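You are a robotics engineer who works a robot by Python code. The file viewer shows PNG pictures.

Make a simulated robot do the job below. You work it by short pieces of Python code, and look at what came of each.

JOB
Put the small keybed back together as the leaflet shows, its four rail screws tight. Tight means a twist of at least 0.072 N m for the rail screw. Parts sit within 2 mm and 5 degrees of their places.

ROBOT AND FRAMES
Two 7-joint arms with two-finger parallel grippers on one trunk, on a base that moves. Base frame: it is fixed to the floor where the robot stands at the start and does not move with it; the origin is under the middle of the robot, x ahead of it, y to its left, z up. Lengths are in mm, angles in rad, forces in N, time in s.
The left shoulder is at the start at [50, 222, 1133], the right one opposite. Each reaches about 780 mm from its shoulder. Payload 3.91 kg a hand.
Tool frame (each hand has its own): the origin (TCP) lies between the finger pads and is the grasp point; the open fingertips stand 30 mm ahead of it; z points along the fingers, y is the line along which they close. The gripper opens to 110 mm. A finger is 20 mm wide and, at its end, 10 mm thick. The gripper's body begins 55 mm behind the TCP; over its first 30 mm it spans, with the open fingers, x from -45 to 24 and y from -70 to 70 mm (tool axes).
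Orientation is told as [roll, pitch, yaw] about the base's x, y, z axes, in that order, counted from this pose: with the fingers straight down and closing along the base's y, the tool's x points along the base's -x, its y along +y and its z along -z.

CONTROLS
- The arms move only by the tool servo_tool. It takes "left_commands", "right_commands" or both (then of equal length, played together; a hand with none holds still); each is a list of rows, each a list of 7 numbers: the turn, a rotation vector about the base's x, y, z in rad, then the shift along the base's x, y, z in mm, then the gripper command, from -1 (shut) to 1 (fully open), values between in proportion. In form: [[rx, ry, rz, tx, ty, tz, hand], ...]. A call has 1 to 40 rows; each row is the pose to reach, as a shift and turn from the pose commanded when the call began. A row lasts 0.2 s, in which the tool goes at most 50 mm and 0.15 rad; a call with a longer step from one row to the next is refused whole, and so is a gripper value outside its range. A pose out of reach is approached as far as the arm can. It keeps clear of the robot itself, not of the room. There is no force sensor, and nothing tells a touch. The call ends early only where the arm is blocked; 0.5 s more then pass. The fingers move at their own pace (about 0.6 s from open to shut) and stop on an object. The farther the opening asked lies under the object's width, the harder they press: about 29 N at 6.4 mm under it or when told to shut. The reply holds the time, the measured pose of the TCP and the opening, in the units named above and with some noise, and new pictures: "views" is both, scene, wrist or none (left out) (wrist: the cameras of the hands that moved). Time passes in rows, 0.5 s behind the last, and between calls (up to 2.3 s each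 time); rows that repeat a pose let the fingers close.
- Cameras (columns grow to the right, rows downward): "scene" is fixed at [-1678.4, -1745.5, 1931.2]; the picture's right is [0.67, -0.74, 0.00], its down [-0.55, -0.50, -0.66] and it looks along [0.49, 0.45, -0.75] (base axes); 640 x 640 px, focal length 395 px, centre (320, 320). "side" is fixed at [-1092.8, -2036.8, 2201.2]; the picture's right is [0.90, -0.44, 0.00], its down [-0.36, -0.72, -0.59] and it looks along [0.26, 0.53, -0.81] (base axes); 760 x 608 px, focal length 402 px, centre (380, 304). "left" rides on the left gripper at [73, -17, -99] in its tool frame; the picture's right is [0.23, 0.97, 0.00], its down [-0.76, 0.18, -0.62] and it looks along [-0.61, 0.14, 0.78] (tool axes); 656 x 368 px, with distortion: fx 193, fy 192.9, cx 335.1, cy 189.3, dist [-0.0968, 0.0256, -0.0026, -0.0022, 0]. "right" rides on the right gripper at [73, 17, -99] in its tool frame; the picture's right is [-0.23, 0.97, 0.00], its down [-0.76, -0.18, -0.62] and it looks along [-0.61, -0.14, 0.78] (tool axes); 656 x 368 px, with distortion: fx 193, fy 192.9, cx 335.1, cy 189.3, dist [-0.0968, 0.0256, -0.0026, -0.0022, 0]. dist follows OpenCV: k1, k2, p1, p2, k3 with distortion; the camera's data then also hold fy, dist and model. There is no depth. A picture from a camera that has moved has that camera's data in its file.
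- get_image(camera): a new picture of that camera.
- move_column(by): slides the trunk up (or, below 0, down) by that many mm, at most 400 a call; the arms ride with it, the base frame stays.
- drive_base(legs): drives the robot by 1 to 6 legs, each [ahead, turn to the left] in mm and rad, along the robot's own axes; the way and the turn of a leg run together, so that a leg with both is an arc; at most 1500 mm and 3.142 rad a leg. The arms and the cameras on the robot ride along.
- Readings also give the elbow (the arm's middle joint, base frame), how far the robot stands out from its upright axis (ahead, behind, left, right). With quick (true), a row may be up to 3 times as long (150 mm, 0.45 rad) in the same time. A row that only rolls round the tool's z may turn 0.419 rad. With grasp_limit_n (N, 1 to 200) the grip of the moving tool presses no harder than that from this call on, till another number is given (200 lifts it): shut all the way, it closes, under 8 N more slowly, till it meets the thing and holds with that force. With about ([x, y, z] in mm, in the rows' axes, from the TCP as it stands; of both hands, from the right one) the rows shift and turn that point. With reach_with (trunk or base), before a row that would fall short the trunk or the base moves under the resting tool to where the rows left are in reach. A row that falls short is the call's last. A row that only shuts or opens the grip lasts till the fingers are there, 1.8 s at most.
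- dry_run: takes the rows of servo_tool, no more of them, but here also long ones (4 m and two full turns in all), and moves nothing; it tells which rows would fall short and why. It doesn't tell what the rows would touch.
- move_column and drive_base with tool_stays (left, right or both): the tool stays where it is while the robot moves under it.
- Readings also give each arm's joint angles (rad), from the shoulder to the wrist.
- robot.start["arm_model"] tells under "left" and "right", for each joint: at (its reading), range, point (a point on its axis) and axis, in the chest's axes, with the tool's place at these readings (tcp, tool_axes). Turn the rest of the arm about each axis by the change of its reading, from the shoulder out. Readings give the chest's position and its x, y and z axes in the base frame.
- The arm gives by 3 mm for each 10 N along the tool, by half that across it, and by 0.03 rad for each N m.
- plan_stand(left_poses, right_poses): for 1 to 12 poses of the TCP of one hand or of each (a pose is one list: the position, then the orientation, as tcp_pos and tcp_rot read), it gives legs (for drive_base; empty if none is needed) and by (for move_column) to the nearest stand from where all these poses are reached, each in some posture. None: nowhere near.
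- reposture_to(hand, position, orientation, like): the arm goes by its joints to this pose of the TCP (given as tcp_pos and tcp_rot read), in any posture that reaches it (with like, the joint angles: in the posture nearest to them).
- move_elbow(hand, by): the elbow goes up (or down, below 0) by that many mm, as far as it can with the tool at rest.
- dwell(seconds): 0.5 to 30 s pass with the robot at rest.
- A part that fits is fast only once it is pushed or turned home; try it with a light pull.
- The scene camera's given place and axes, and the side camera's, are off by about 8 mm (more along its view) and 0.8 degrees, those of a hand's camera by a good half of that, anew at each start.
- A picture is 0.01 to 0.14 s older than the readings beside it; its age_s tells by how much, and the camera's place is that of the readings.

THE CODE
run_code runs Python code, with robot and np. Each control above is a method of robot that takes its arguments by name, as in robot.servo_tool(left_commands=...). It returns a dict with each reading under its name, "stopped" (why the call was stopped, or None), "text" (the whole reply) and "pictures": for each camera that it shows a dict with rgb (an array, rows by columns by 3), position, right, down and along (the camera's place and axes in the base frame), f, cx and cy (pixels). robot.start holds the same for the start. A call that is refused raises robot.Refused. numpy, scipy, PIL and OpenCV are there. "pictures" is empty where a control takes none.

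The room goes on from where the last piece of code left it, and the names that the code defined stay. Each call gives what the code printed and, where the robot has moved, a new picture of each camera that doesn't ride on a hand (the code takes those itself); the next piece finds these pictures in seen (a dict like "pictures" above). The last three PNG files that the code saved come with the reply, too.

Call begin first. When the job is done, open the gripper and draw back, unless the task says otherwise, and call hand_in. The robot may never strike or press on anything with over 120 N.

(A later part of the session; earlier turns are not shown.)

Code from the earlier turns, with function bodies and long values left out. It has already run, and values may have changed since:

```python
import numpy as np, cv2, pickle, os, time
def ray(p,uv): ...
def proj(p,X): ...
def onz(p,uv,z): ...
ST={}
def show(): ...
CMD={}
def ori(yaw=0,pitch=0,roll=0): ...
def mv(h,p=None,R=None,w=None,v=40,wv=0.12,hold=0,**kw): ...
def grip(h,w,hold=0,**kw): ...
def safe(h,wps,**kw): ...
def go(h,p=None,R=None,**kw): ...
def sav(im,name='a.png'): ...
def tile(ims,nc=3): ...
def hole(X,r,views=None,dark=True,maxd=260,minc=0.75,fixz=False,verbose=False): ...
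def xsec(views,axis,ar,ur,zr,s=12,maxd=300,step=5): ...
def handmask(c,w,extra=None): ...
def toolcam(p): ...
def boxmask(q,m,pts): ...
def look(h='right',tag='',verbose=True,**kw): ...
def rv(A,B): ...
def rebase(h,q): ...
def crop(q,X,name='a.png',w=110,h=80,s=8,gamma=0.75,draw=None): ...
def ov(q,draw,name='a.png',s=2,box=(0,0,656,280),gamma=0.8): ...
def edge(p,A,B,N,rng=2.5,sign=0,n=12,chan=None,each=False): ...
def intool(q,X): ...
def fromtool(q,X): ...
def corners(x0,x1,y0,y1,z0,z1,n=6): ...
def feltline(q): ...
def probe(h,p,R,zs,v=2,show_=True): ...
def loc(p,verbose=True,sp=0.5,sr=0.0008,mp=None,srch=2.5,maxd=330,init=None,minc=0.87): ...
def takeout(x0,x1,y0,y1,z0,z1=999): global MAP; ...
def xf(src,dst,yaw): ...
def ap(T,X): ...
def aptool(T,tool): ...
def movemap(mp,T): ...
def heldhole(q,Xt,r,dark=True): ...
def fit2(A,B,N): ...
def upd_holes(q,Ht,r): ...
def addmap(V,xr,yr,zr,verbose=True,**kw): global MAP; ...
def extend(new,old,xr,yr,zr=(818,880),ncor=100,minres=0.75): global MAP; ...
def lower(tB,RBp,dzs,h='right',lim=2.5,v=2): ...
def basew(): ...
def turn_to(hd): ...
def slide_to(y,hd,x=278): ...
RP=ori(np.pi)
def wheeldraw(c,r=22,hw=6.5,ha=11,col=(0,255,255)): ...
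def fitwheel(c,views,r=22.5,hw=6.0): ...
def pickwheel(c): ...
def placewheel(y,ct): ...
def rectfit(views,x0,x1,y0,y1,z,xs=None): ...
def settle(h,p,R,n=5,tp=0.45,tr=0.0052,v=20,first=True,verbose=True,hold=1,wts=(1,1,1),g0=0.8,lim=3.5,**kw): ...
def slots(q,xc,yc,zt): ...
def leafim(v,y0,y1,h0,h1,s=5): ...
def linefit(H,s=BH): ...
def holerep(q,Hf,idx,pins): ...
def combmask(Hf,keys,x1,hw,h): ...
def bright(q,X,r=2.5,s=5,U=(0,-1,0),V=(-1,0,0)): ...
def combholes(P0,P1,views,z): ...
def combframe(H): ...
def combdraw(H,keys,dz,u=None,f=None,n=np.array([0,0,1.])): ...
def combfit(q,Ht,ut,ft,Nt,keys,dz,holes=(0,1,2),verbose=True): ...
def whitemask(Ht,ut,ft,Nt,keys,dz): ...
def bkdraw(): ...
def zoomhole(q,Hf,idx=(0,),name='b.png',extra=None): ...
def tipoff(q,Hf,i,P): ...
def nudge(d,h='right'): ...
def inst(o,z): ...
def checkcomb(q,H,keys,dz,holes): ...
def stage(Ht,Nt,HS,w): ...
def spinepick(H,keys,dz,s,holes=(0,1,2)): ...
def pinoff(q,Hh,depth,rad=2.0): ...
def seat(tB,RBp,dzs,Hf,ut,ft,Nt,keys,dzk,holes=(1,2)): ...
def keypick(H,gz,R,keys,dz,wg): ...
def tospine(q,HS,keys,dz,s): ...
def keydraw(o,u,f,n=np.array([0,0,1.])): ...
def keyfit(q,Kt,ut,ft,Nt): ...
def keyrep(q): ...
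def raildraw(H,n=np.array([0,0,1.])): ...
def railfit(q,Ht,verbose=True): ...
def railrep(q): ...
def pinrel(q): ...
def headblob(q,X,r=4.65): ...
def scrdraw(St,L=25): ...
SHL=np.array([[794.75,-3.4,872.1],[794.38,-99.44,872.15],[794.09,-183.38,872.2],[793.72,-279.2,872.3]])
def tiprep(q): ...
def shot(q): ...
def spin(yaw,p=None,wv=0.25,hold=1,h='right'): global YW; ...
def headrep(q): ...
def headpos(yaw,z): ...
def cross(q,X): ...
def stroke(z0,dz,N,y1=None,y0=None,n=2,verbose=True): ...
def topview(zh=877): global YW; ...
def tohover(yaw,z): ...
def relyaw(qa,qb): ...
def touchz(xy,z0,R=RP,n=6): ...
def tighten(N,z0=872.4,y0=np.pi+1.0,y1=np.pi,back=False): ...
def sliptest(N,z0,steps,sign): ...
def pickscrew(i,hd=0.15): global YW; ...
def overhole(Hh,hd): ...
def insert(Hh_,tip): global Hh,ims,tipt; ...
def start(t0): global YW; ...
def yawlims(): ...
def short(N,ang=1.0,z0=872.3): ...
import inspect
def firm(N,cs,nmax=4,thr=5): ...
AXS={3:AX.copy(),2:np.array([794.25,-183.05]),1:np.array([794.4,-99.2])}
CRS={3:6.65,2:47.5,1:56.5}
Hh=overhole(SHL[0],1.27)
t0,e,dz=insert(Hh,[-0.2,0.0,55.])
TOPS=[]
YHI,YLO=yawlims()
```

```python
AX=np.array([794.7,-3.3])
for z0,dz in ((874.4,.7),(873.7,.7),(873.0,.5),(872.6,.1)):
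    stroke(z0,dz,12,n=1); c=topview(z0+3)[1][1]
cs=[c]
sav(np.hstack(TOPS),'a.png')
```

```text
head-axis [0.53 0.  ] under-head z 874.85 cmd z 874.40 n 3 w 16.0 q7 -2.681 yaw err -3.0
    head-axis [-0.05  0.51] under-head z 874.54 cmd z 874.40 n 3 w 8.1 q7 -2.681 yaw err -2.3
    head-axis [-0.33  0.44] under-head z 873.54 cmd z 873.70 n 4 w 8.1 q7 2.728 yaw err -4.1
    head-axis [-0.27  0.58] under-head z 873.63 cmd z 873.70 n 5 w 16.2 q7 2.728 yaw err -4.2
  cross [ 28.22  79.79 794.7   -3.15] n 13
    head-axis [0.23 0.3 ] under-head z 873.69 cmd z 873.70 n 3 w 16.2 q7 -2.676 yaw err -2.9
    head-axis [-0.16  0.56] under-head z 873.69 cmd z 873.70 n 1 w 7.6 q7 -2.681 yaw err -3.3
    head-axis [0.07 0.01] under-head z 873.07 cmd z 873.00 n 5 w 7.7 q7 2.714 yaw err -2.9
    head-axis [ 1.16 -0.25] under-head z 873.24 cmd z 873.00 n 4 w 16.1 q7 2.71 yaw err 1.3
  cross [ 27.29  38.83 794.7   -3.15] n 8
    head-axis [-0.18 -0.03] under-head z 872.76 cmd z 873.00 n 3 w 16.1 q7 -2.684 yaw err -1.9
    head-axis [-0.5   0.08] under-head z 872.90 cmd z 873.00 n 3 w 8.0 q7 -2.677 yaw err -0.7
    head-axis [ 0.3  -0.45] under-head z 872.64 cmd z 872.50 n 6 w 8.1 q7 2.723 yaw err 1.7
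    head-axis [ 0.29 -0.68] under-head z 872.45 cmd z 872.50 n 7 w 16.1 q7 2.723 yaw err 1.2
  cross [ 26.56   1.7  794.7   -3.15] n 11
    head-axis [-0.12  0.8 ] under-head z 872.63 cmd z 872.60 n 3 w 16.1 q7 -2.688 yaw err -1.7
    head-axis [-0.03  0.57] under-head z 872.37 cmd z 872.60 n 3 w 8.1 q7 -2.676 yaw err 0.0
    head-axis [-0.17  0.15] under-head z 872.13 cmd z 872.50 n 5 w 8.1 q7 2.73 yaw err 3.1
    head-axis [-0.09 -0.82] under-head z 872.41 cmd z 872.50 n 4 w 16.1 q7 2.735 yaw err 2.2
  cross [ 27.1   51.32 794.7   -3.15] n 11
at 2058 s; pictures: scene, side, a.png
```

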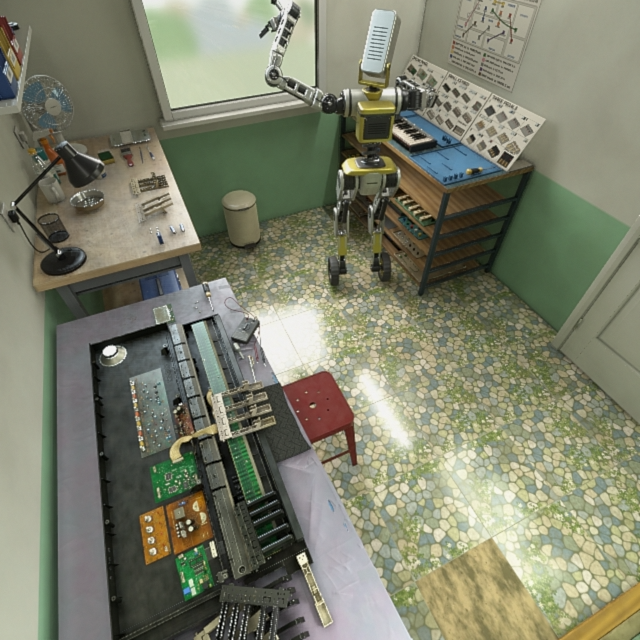

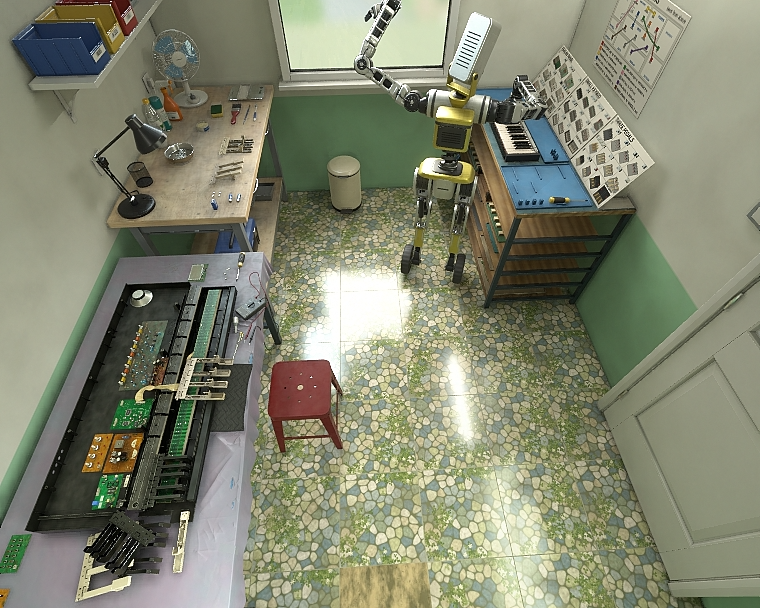

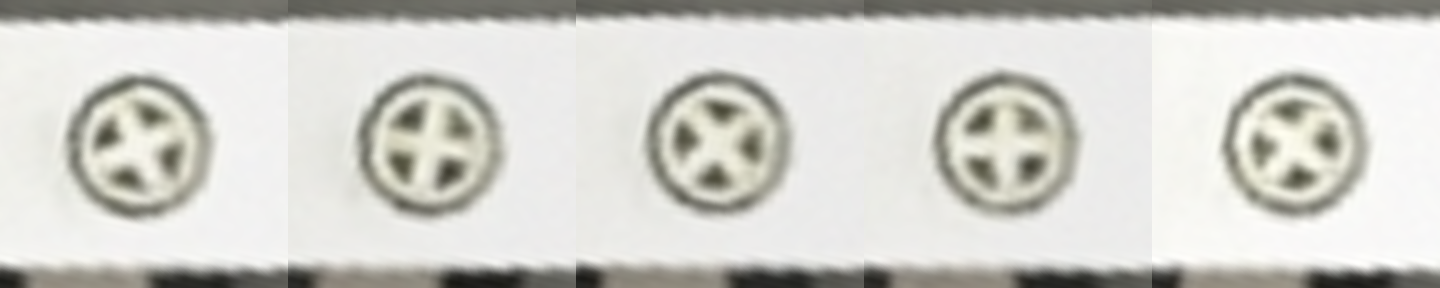

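```python
TOPS=[]
for k in range(6):
    cs.append(short(12))
    d=(cs[-2]-cs[-1]+10)%90-10; print('   turned',round(d,1))
    if d<10: break
if d<10: firm(22,cs)
print(np.round(cs,1))
sav(tile(TOPS,4) if len(TOPS)>4 else np.hstack(TOPS),'a.png')
```

```text
N 12 tips z 872.43 -> 872.81 w 7.8 7.6  cross [ 26.92  17.91 794.7   -3.15] n 13
   turned 33.4
N 12 tips z 873.59 -> 872.99 w 7.5 7.4  cross [ 26.57  84.12 794.7   -3.15] n 8
   turned 23.8
N 12 tips z 872.59 -> 871.69 w 8.2 8.2  cross [ 26.16  81.02 794.85  -3.15] n 10
   turned 3.1
N 22 tips z 872.02 -> 872.25 w 7.6 7.6  cross [ 24.05  50.78 794.7   -3.15] n 13
   turned 30.2
N 22 tips z 871.99 -> 872.08 w 7.9 8.0  cross [ 23.82  48.77 794.55  -3.3 ] n 9
   turned 2.0
[51.3 17.9 84.1 81.  50.8 48.8]
at 2124 s; pictures: scene, side, a.png
```

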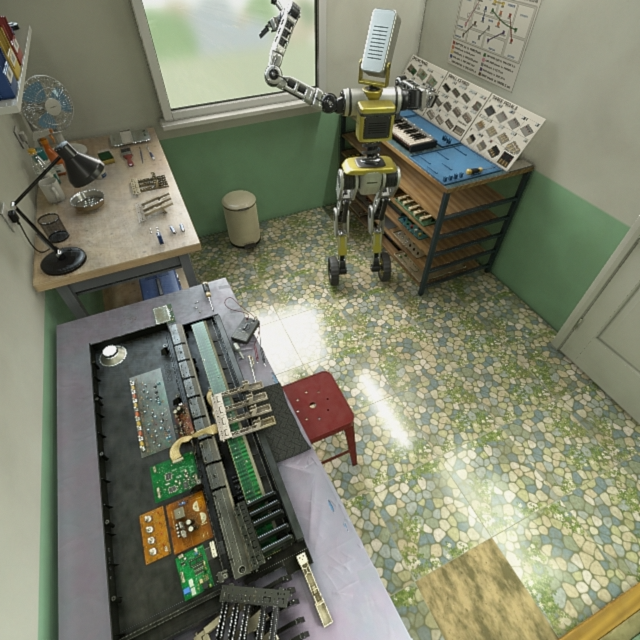

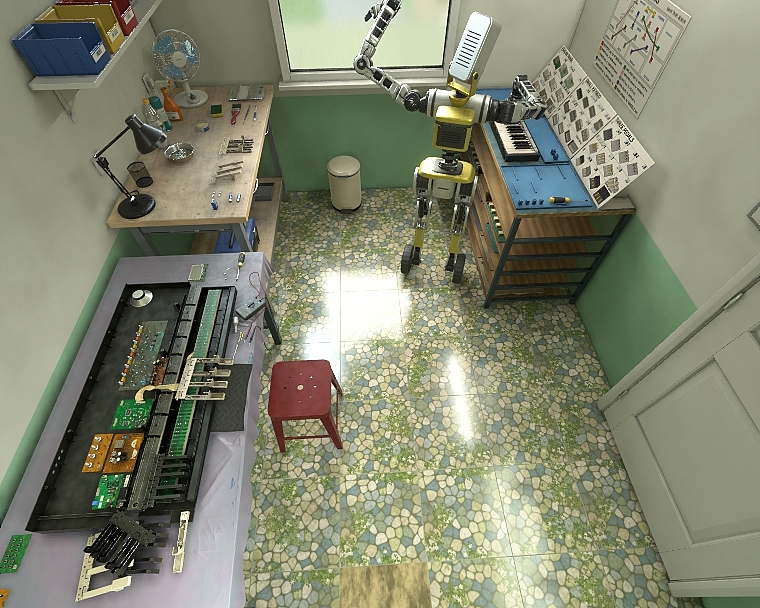

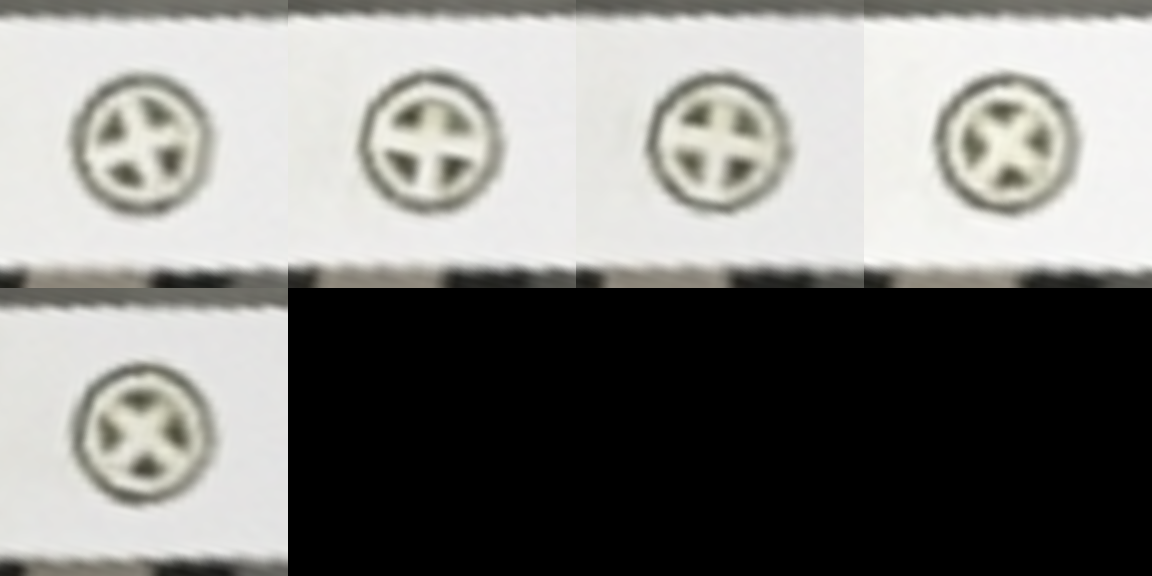

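```python
AXS[0]=AX.copy(); CRS[0]=48.8
def gauge(k):
    a=AXS[k]; sgn=-1 if k<3 else 1
    mv('right',[a[0],a[1],918],RP,v=25,w=0,hold=3); q=look(verbose=False); rebase('right',q)
    zh=touchz(a,875.9)
    b=a+[0,sgn*30]
    mv('right',[b[0],b[1],916],RP,v=15,hold=1)
    zr=touchz(b,872.1)
    mv('right',[b[0],b[1],918],RP,v=8,hold=0)
    print('screw',k,'head above rail %.2f'%(zh-zr)); return zh,zr
GZ={}
GZ[0]=gauge(0)
```

```text
touch [794.7  -3.3] [(876.9, 877.41, 3), (875.9, 876.49, 4), (874.9, 875.35, 3), (873.9, 875.46, 5), (872.9, 875.58, 5)]
touch [794.7 -33.3] [(873.1, 873.04, 4), (872.1, 871.93, 5), (871.1, 871.94, 7), (870.1, 871.95, 7), (869.1, 871.9, 5)]
screw 0 head above rail 3.68
at 2137 s; pictures: scene, side
```

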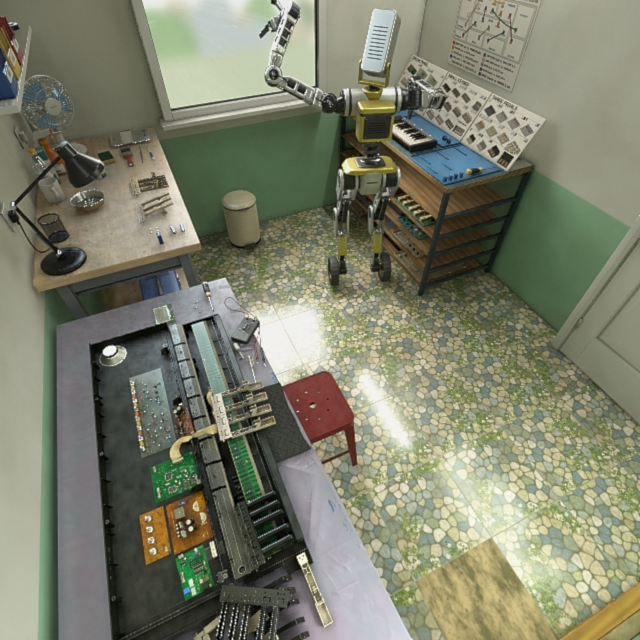

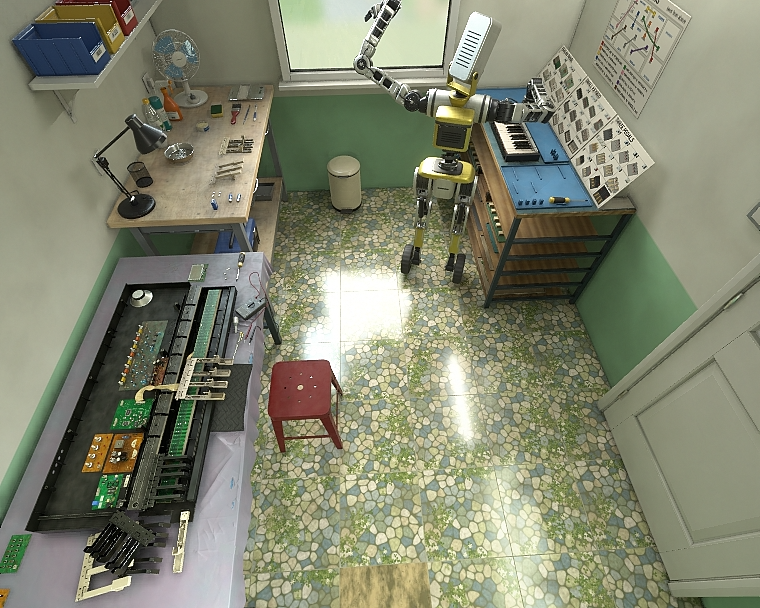

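```python
def recheck(k,N=23):
    global AX,TOPS
    AX=AXS[k].copy()
    mv('right',[AX[0]-68,AX[1]+17,918],RP,v=25,w=16,hold=1); q=look(verbose=False); rebase('right',q)
    c0=topview(875.6)[1][1]; cs=[c0]; print('earlier',CRS[k],'now',c0)
    for j in range(3):
        cs.append(short(N)); d=(cs[-2]-cs[-1]+10)%90-10; print('   turned',round(d,1))
        if d<4: break
    CRS[k]=cs[-1]; GZ[k]=gauge(k)
TOPS=[]
recheck(1)
sav(np.hstack(TOPS),'a.png'); show()
```

```text
cross [ 27.35  57.4  794.55 -99.35] n 16
earlier 56.5 now 57.4
N 23 tips z 872.62 -> 872.52 w 8.0 7.8  cross [ 26.51  32.05 794.55 -99.2 ] n 12
   turned 25.4
N 23 tips z 872.66 -> 872.26 w 7.3 7.8  cross [ 27.83  31.08 794.55 -99.2 ] n 13
   turned 1.0
touch [794.4 -99.2] [(876.9, 876.33, 7), (875.9, 875.6, 8), (874.9, 875.55, 8), (873.9, 875.64, 6), (872.9, 875.68, 6)]
touch [ 794.4 -129.2] [(873.1, 872.39, 5), (872.1, 872.22, 6), (871.1, 871.42, 9), (870.1, 871.5, 9), (869.1, 871.45, 9)]
screw 1 head above rail 4.23
left W pos [ -78.9   48.2 1425.7] rpy [ 0.007  0.998 -1.175] w 109.8 q [2.784, 1.192, -1.688, 1.679, -1.969, 1.988, 0.754] elb [-168. -184. 1295.]
right W pos [ 794.1 -129.   916.2] rpy [0.001 0.002 3.138] w 0.0 q [0.958, 1.178, -0.997, 1.606, -1.794, 1.578, 1.627] elb [ 789. -417. 1111.]
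t 2178.1 base [82.2, -495.8, 0.862] chestW [ 272.4 -422.6 1175.4] out [499.0, 293.0, 553.0, 555.0] trunk [-416.0, 67.0]
at 2178 s; pictures: scene, side, a.png
```

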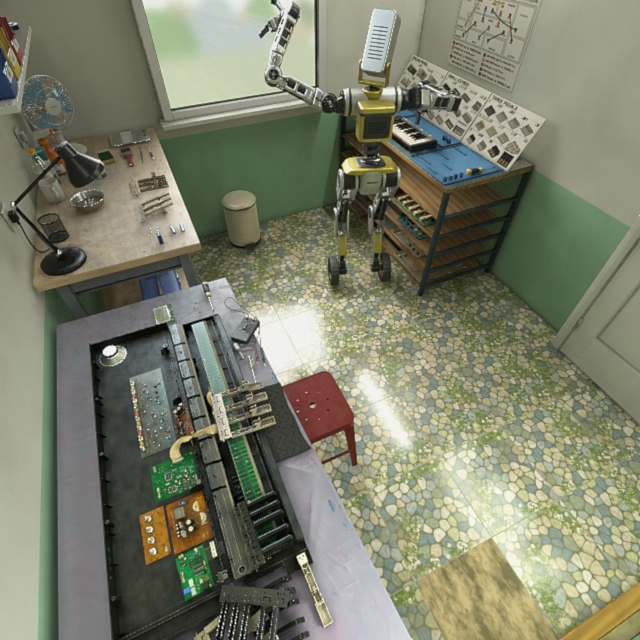

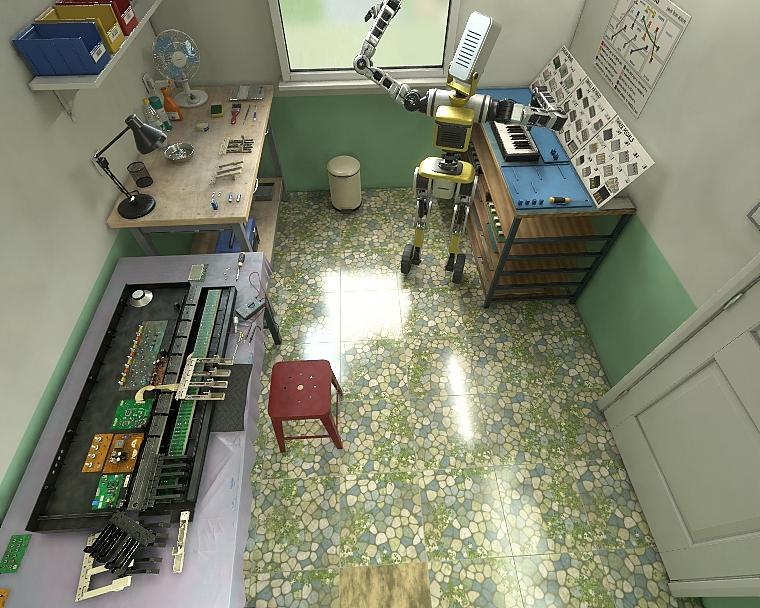

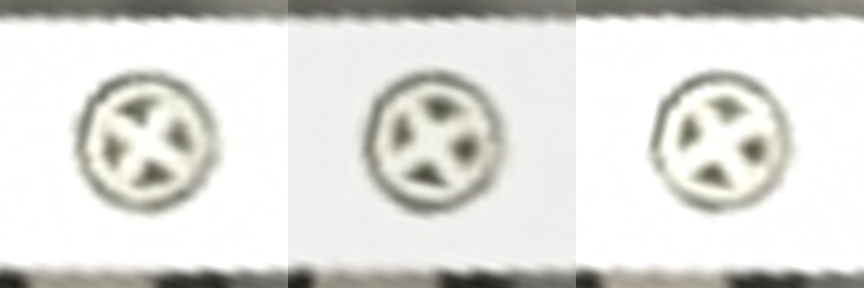

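```python
from scipy.spatial.transform import Rotation as _R
SPR=[]
def yawof(q):
    return _R.from_matrix(q['tool'][1]@RP.T).as_rotvec()[2]*1000
def short2(N,ang=1.0,z0=872.2,yend=0.0):
    y0=np.pi+ang+yend
    mv('right',[AX[0],AX[1],916],None,v=25,w=16); tohover(y0,884)
    q=look(verbose=False); rebase('right',q)
    q=settle('right',headpos(y0,z0+5),ori(y0),n=2,v=4,verbose=False)
    q=settle('right',headpos(y0,z0),ori(y0),n=3,v=3,verbose=False)
    grip('right',0,hold=4,grasp_limit_n=N); q=look(verbose=False); za=q['tool'][0][2]-30; wa=ST['right_width']
    spin(np.pi+yend,headpos(np.pi+yend,z0),wv=0.1,hold=1); qa=look(verbose=False); ja=ST['right_joint angles'][6]; wb=ST['right_width']
    grip('right',16,hold=2); qb=look(verbose=False); jb=ST['right_joint angles'][6]
    sb=yawof(qb)-yawof(qa); sh=qb['tool'][0]-qa['tool'][0]
    print('N',N,'tips z %.2f -> %.2f'%(za,qa['tool'][0][2]-30),'w',wa,wb,'spring-back %.1f mrad, q7 %+.0f'%(sb,1000*(jb-ja)),'shift',sh.round(1),'n',qa['nloc'],qb['nloc'],end='')
    SPR.append((N,sb,1000*(jb-ja),qa,qb))
    return topview(875.6)[1][1]
def final(k,N=27,nmax=6):
    global AX
    AX=AXS[k].copy()
    mv('right',[AX[0]-68,AX[1]+17,918],RP,v=25,w=16,hold=1); q=look(verbose=False); rebase('right',q)
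    c0=topview(875.6)[1][1]; cs=[c0]; print('earlier',CRS[k],'now',c0); still=0
    for j in range(nmax):
        cs.append(short2(N,yend=[0,0.35,-0.3][j%3])); d=(cs[-2]-cs[-1]+10)%90-10; print('   turned',round(d,1))
        still=still+1 if d<4 else 0
        if still>=2: break
    CRS[k]=cs[-1]
TOPS=[]
final(1,26)
sav(tile(TOPS,4) if len(TOPS)>4 else np.hstack(TOPS),'a.png')
```

```text
cross [ 27.78  31.65 794.55 -99.2 ] n 14
earlier 31.08 now 31.65
N 26 tips z 871.55 -> 871.67 w 7.8 8.1 spring-back 8.4 mrad, q7 -14 shift [0.  1.  0.6] n 3 5  cross [ 30.5   31.04 794.55 -99.2 ] n 14
   turned 0.6
N 26 tips z 871.40 -> 872.75 w 8.1 7.6 spring-back -3.7 mrad, q7 +0 shift [-0.9  1.5 -0.8] n 10 10  cross [ 29.65  28.67 794.55 -99.2 ] n 14
   turned 2.4
at 2207 s; pictures: scene, side, a.png
```

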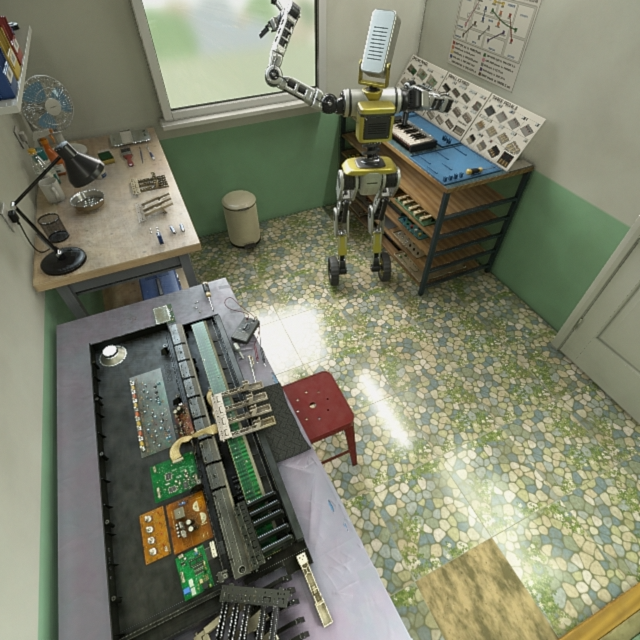

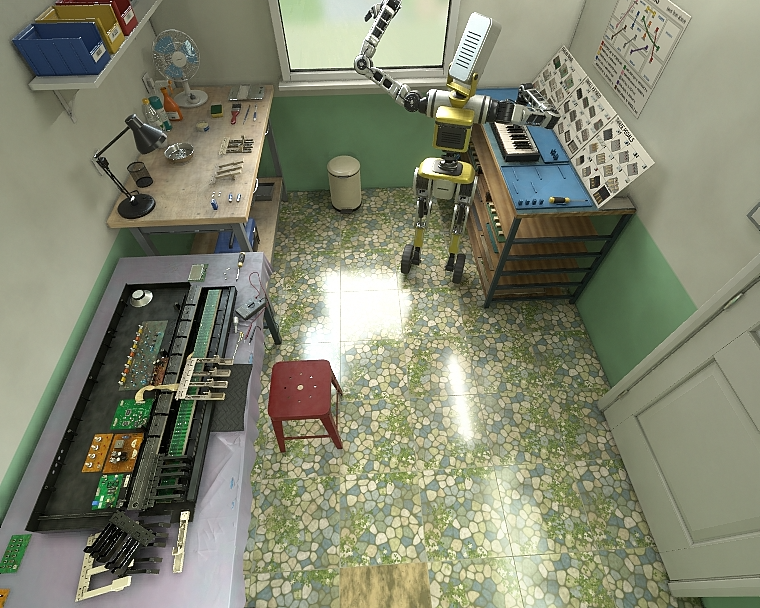

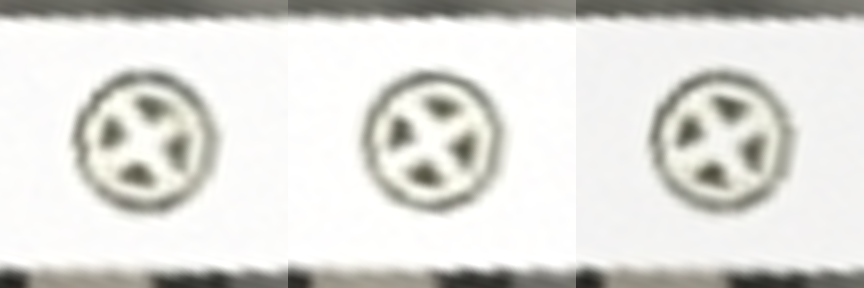

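```python
TOPS=[]
final(0,26)
sav(tile(TOPS,4) if len(TOPS)>4 else np.hstack(TOPS),'a.png')
```

```text
cross [ 26.52  50.44 794.7   -3.15] n 10
earlier 48.8 now 50.44
N 26 tips z 872.24 -> 872.89 w 7.6 7.5 spring-back -2.4 mrad, q7 -2 shift [-0.7  0.4 -0.3] n 3 3  cross [ 29.72  34.78 794.7   -3.15] n 9
   turned 15.7
N 26 tips z 871.34 -> 872.74 w 7.9 7.5 spring-back -2.2 mrad, q7 +6 shift [0.2 0.7 0.2] n 4 2  cross [ 28.13  34.31 794.85  -3.15] n 9
   turned 0.5
N 26 tips z 872.32 -> 872.31 w 7.9 7.9 spring-back -1.2 mrad, q7 +0 shift [-0.1 -0.1 -0.1] n 3 3  cross [ 27.    33.32 794.7   -3.3 ] n 13
   turned 1.0
at 2247 s; pictures: scene, side, a.png
```

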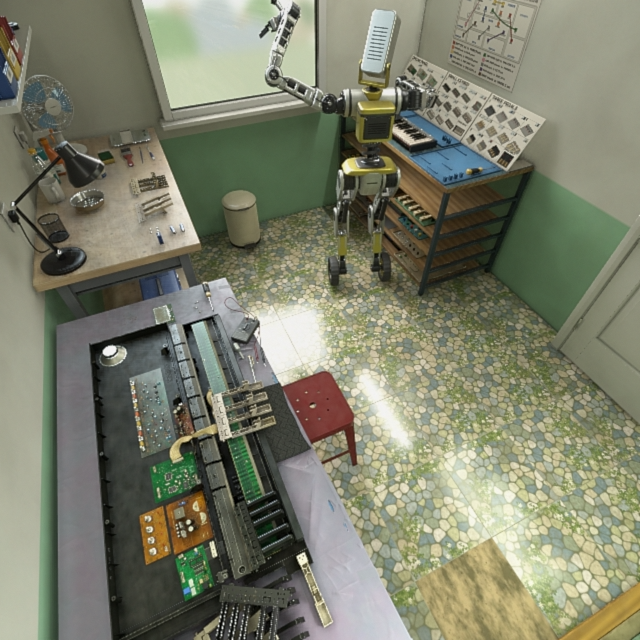

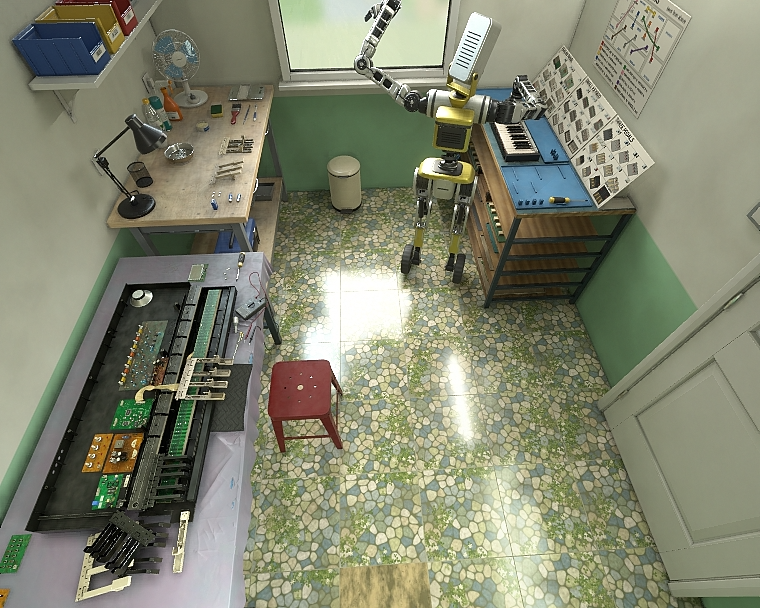

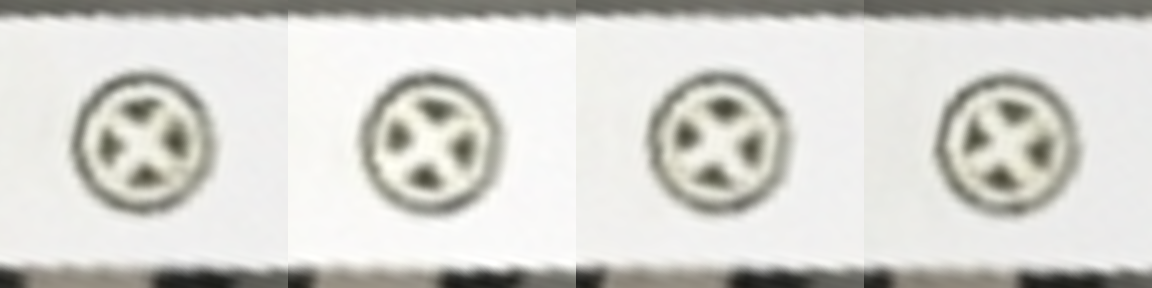

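```python
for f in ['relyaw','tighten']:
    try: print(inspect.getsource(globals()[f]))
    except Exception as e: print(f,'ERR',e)
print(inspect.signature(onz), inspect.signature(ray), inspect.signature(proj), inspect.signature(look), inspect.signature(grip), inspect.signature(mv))
for s in SPR:
    try: print(round(s[1],1), relyaw(s[3],s[4]))
    except Exception as e: print('ERR',e)
```

```text
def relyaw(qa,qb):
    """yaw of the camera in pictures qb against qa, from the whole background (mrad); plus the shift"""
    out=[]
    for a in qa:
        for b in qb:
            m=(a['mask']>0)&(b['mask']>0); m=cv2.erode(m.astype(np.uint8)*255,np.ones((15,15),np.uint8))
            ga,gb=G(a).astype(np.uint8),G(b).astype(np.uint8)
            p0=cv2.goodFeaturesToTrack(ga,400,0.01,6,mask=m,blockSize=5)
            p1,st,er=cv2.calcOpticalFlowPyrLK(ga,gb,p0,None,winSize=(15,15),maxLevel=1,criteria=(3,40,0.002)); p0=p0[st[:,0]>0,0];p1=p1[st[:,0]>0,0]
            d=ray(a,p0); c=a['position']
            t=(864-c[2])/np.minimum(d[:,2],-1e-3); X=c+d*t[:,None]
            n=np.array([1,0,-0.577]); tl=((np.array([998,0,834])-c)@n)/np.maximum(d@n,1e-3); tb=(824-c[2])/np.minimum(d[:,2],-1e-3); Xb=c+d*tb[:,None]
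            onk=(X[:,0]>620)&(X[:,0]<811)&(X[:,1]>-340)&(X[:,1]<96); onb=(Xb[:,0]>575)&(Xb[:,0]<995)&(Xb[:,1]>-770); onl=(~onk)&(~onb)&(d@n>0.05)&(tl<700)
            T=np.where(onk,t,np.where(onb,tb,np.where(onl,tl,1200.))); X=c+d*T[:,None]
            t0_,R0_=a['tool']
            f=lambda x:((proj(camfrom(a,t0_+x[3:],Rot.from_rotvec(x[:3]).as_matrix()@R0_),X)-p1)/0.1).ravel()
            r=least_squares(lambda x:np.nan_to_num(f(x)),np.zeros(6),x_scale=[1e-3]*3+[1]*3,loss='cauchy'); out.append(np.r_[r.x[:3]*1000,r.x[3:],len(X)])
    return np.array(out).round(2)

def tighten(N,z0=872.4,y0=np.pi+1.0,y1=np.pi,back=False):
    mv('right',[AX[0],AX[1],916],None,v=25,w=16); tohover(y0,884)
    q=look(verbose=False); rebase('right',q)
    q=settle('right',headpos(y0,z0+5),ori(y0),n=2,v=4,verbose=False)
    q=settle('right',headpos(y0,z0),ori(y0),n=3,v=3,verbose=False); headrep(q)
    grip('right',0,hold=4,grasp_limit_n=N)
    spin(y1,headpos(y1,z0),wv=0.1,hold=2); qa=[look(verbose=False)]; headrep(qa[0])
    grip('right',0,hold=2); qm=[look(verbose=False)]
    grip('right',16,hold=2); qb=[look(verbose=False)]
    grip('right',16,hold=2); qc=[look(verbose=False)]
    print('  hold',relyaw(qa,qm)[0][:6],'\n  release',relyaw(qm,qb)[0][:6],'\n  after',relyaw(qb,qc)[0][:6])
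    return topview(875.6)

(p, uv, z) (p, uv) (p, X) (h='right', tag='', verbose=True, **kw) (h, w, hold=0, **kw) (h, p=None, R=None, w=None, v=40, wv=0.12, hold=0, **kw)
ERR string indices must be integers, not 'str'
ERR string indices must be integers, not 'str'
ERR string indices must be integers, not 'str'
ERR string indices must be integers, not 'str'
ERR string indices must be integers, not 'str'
at 2247 s; pictures: none, as the robot has not moved
```

```python
for s in SPR:
    print(round(s[1],1), s[2], relyaw([s[3]],[s[4]])[0])
```

```text
8.4 -14.000000000000012 [  2.58   8.34   5.16   0.24   0.9    0.72 157.  ]
-3.7 0.0 [  3.95   6.32  -3.54  -0.95   1.48  -0.87 135.  ]
-2.4 -2.0000000000000018 [  3.83   7.56  -1.56  -0.73   0.38  -0.16 133.  ]
-2.2 6.000000000000005 [ 7.65 -2.3  -2.11 -0.    0.93 -0.07 96.  ]
-1.2 0.0 [ -0.45  -0.11  -1.15  -0.01  -0.06  -0.09 168.  ]
at 2247 s; pictures: none, as the robot has not moved
```

```python
TOPS=[]
final(0,30,nmax=4)
final(1,30,nmax=4)
for s in SPR[5:]:
    print(round(s[1],1), round(s[2]), relyaw([s[3]],[s[4]])[0])
sav(tile(TOPS,4) if len(TOPS)>4 else np.hstack(TOPS),'a.png')
```

```text
cross [ 25.65  33.22 794.7   -3.15] n 11
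earlier 33.32 now 33.22
N 30 tips z 872.61 -> 872.59 w 7.6 7.6 spring-back -2.5 mrad, q7 +0 shift [-0.9  1.  -0.3] n 3 4  cross [ 29.85  22.55 794.7   -3.15] n 10
   turned 10.7
N 30 tips z 872.46 -> 872.69 w 7.7 7.6 spring-back -3.2 mrad, q7 +3 shift [-0.9  1.  -0.4] n 3 3  cross [ 27.05  14.16 794.55  -3.15] n 8
   turned 8.4
N 30 tips z 872.23 -> 872.30 w 7.5 7.5 spring-back -3.3 mrad, q7 +11 shift [-0.9  1.1 -0. ] n 4 4  cross [ 24.23  13.1  794.7   -3.3 ] n 12
   turned 1.1
N 30 tips z 871.47 -> 872.33 w 7.9 7.5 spring-back -0.2 mrad, q7 -3 shift [-0.6  0.5  0.3] n 2 3  cross [ 28.46  12.22 794.7   -3.15] n 13
   turned 0.9
  cross [ 26.44  28.81 794.55 -99.2 ] n 16
earlier 28.67 now 28.81
N 30 tips z 871.79 -> 871.71 w 7.9 8.1 spring-back 0.1 mrad, q7 +0 shift [-0.   0.1  0.8] n 7 8  cross [ 28.74  18.03 794.55 -99.2 ] n 15
   turned 10.8
N 30 tips z 872.60 -> 873.02 w 7.6 7.6 spring-back 0.0 mrad, q7 +3 shift [-1.   0.6 -0.1] n 8 8  cross [ 24.59  83.49 794.55 -99.35] n 15
   turned 24.5
N 30 tips z 872.10 -> 872.33 w 7.6 7.7 spring-back -1.6 mrad, q7 +2 shift [-0.2 -0.1 -0.8] n 4 7  cross [ 22.4   82.24 794.55 -99.2 ] n 7
   turned 1.2
N 30 tips z 872.47 -> 872.73 w 7.7 7.8 spring-back -1.1 mrad, q7 +0 shift [-0.1  0.   0.2] n 1 5  cross [ 28.26  80.67 794.55 -99.2 ] n 15
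   turned 1.6
-2.5 0 [ -0.42  -0.02  -1.44  -0.58   1.53   0.1  145.  ]
-3.2 3 [ 6.54  1.98 -4.84 -0.8   1.22 -0.59 94.  ]
-3.3 11 [  4.47  -3.63  -4.68  -0.69   1.21  -0.08 155.  ]
-0.2 -3 [  3.25   7.59  -2.75  -0.18   0.62   0.32 131.  ]
0.1 0 [  0.22   0.25   0.36   0.01   0.29   0.77 158.  ]
0.0 3 [  0.24  -0.3   -1.33  -1.     0.47   0.02 128.  ]
-1.6 2 [ -0.95  -0.58  -2.97  -0.11  -0.16  -0.94 151.  ]
-1.1 0 [  1.24  -0.18  -2.31  -0.04   0.03   0.05 168.  ]
at 2355 s; pictures: scene, side, a.png
```

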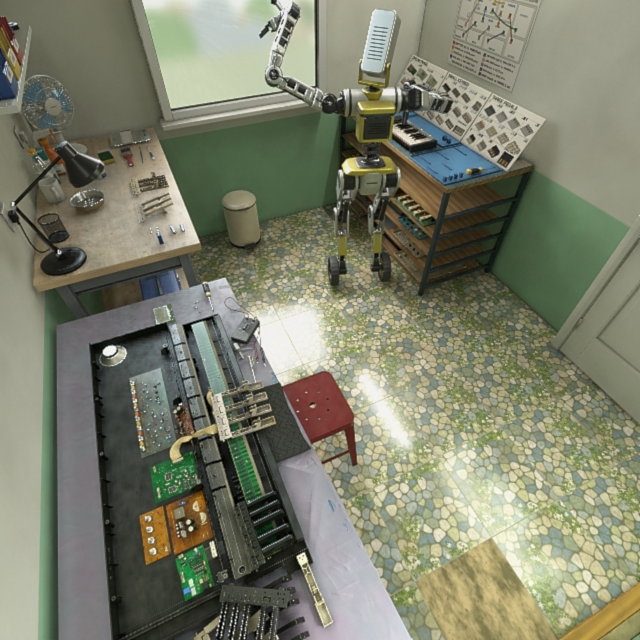

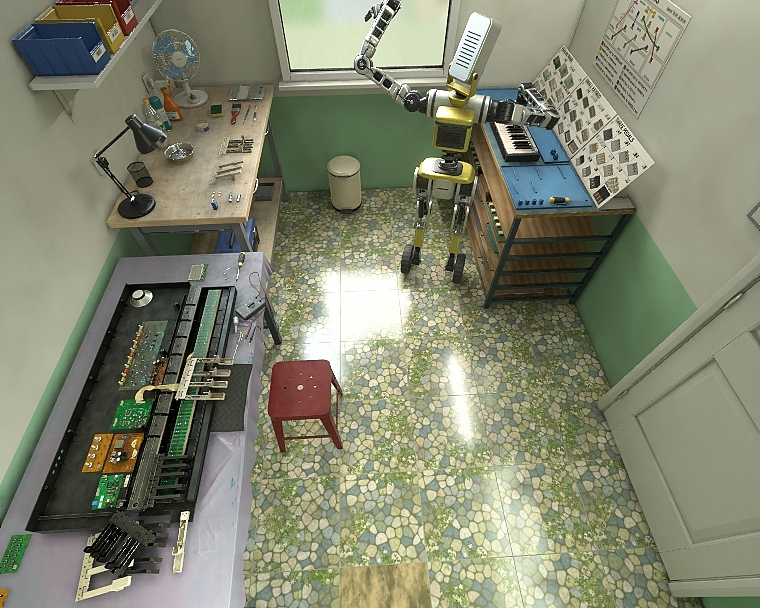

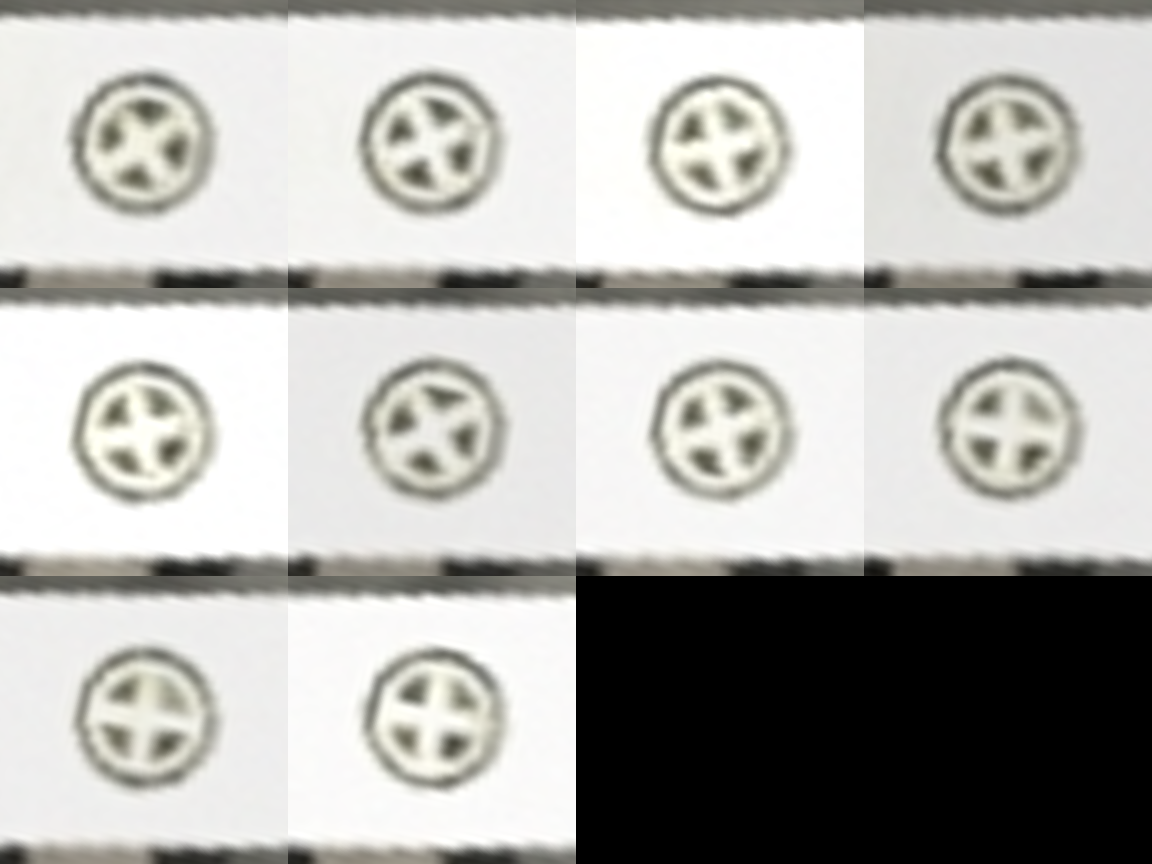

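```python
CREEP=[]
def short2(N,ang=1.0,z0=872.3,yend=0.0):
    y0=np.pi+ang+yend
    mv('right',[AX[0],AX[1],916],None,v=25,w=16); tohover(y0,884)
    q=look(verbose=False); rebase('right',q)
    q=settle('right',headpos(y0,z0+5),ori(y0),n=2,v=4,verbose=False)
    q=settle('right',headpos(y0,z0),ori(y0),n=3,v=3,verbose=False)
    grip('right',0,hold=4,grasp_limit_n=N); q=look(verbose=False); za=q['tool'][0][2]-30; wa=ST['right_width']
    spin(np.pi+yend,headpos(np.pi+yend,z0),wv=0.1,hold=1); qa=look(verbose=False); ja=ST['right_joint angles'][6]; wb=ST['right_width']
    qm=[look(verbose=False) for i in range(2)]
    grip('right',16,hold=2); qb=look(verbose=False); jb=ST['right_joint angles'][6]
    r=[relyaw([qa],[x])[0] for x in qm+[qb]]
    print('N',N,'tips z %.2f -> %.2f'%(za,qa['tool'][0][2]-30),'w',wa,wb,'yaw since stop',[x[2] for x in r],'other',r[-1][[0,1,3,4,5]],end='')
    SPR.append((N,r[-1][2],1000*(jb-ja),qa,qb)); CREEP.append(r)
    return topview(875.6)[1][1]
p=CMD['right'][0]; go('right',[p[0],p[1],985],RP,v=25)
turn_to(0.88)
safe('right',[([740,-170,985],RP),([726,-166,930],RP)],v=30,hold=1); q=look(); rebase('right',q); YW=np.pi
TOPS=[]
final(2,30,nmax=7)
sav(tile(TOPS,4) if len(TOPS)>4 else np.hstack(TOPS),'a.png')
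```

```text
loc 1675 n 16 / 55 d [ 0.67  0.13 -0.35] sd [0.08 0.1  0.13] tool [ 726.15 -165.57  931.08] -cmd [0.15 0.43 1.08] [-1.7 -2.4 -4.4]
  cross [  25.44   48.53  794.4  -183.2 ] n 14
earlier 47.5 now 48.53
N 30 tips z 872.29 -> 872.74 w 7.5 7.9 yaw since stop [np.float64(-0.01), np.float64(0.08), np.float64(6.85)] other [-0.15 -0.34 -0.63  0.64  0.14]  cross [  23.88    4.37  794.55 -183.05] n 15
   turned 44.2
N 30 tips z 872.44 -> 872.77 w 7.6 7.3 yaw since stop [np.float64(-0.03), np.float64(-0.02), np.float64(-3.95)] other [-0.27 -0.26 -0.02  0.1   0.04]  cross [  25.31   55.66  794.4  -183.2 ] n 17
   turned 38.7
N 30 tips z 872.52 -> 873.24 w 7.3 7.4 yaw since stop [np.float64(-0.01), np.float64(0.03), np.float64(6.52)] other [12.43  4.12 -0.53  1.18 -0.01]  cross [  24.04   55.22  794.4  -183.05] n 14
   turned 0.4
N 30 tips z 872.18 -> 872.84 w 7.5 7.4 yaw since stop [np.float64(-0.11), np.float64(0.08), np.float64(7.54)] other [ 7.8  -3.15 -0.6   0.79 -0.79]  cross [  25.39   53.06  794.4  -183.2 ] n 13
   turned 2.2
at 2414 s; pictures: scene, side, a.png
```

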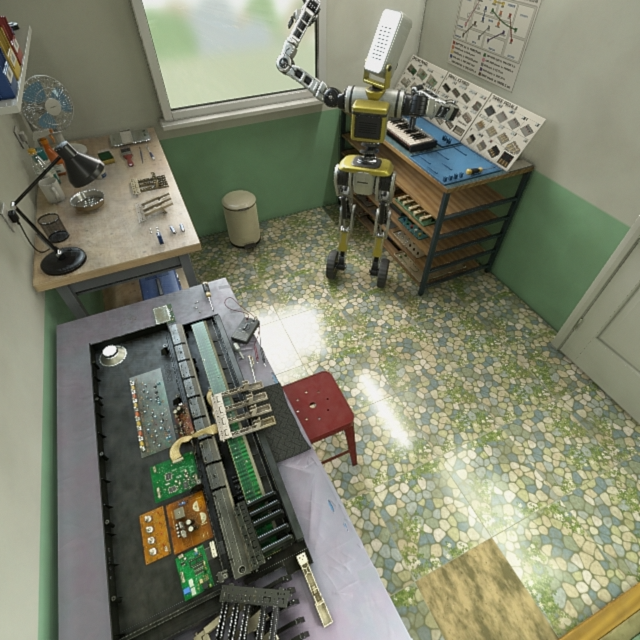

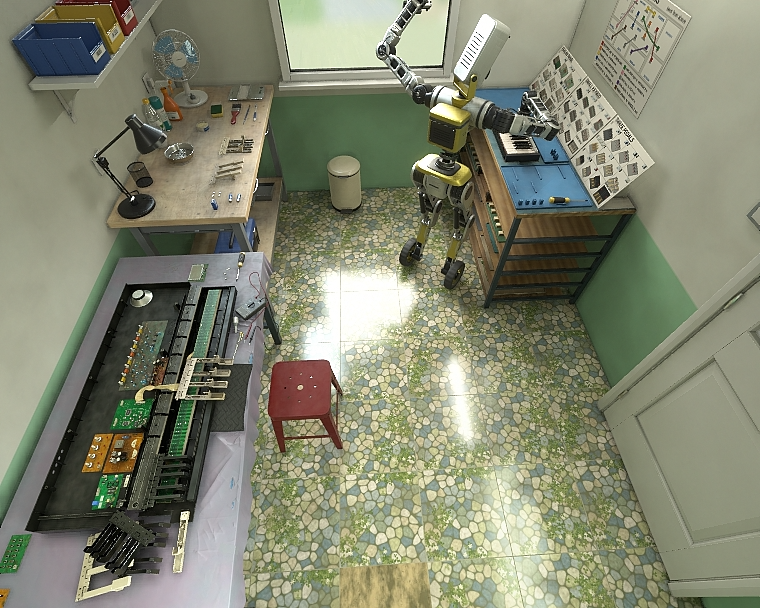

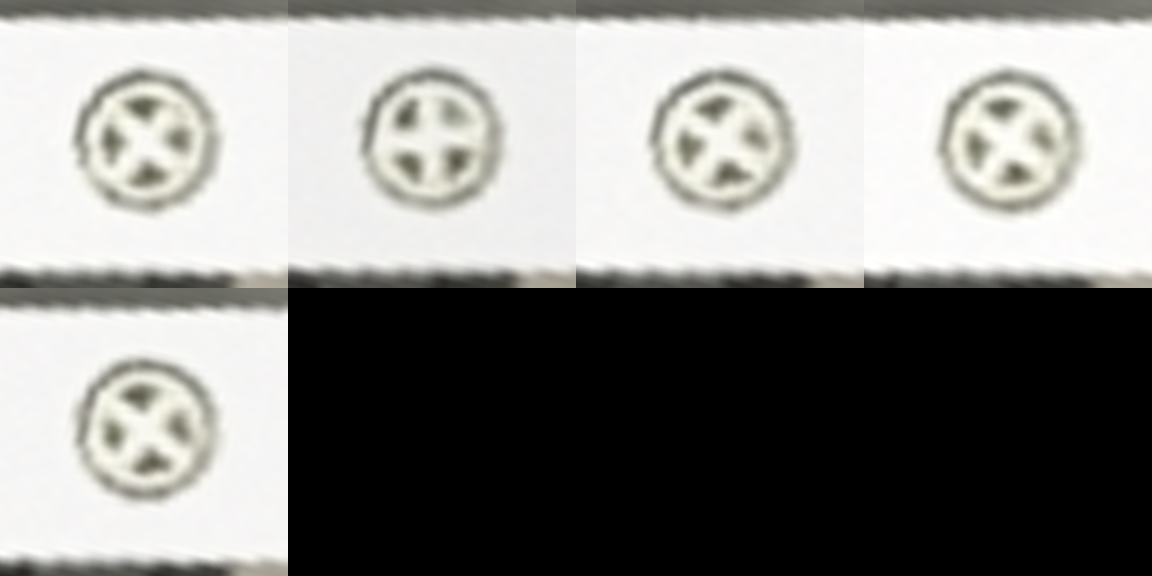

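```python
TOPS=[]
final(3,30,nmax=7)
sav(tile(TOPS,4) if len(TOPS)>4 else np.hstack(TOPS),'a.png')
```

```text
cross [  23.75    4.72  794.3  -278.9 ] n 14
earlier 6.65 now 4.72
N 30 tips z 872.58 -> 873.06 w 7.2 7.4 yaw since stop [np.float64(-0.01), np.float64(0.01), np.float64(-2.03)] other [ 0.12  0.89 -0.28 -0.04 -0.82]  cross [  23.02   66.86  794.15 -278.9 ] n 11
   turned 27.9
N 30 tips z 871.81 -> 871.54 w 7.9 8.1 yaw since stop [np.float64(0.2), np.float64(0.2), np.float64(-4.35)] other [ 3.82 -1.21 -0.08  0.56  1.11]  cross [  21.14   65.84  794.   -279.05] n 8
   turned 1.0
N 30 tips z 871.84 -> 872.79 w 7.4 7.4 yaw since stop [np.float64(0.54), np.float64(0.5), np.float64(-4.47)] other [ 0.1   0.1  -0.    0.07  0.01]  cross [  22.     51.79  794.15 -279.05] n 13
   turned 14.1
N 30 tips z 871.83 -> 872.62 w 7.6 7.6 yaw since stop [np.float64(0.01), np.float64(-0.56), np.float64(-0.57)] other [-0.61  0.94  0.08  0.94 -0.74]  cross [  23.45   49.62  794.15 -279.05] n 12
   turned 2.2
N 30 tips z 872.21 -> 872.75 w 7.8 7.8 yaw since stop [np.float64(0.09), np.float64(-0.03), np.float64(-3.61)] other [ 0.12  1.39 -1.09  1.29 -0.87]  cross [  24.06   47.51  794.15 -278.9 ] n 11
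   turned 2.1
at 2481 s; pictures: scene, side, a.png
```

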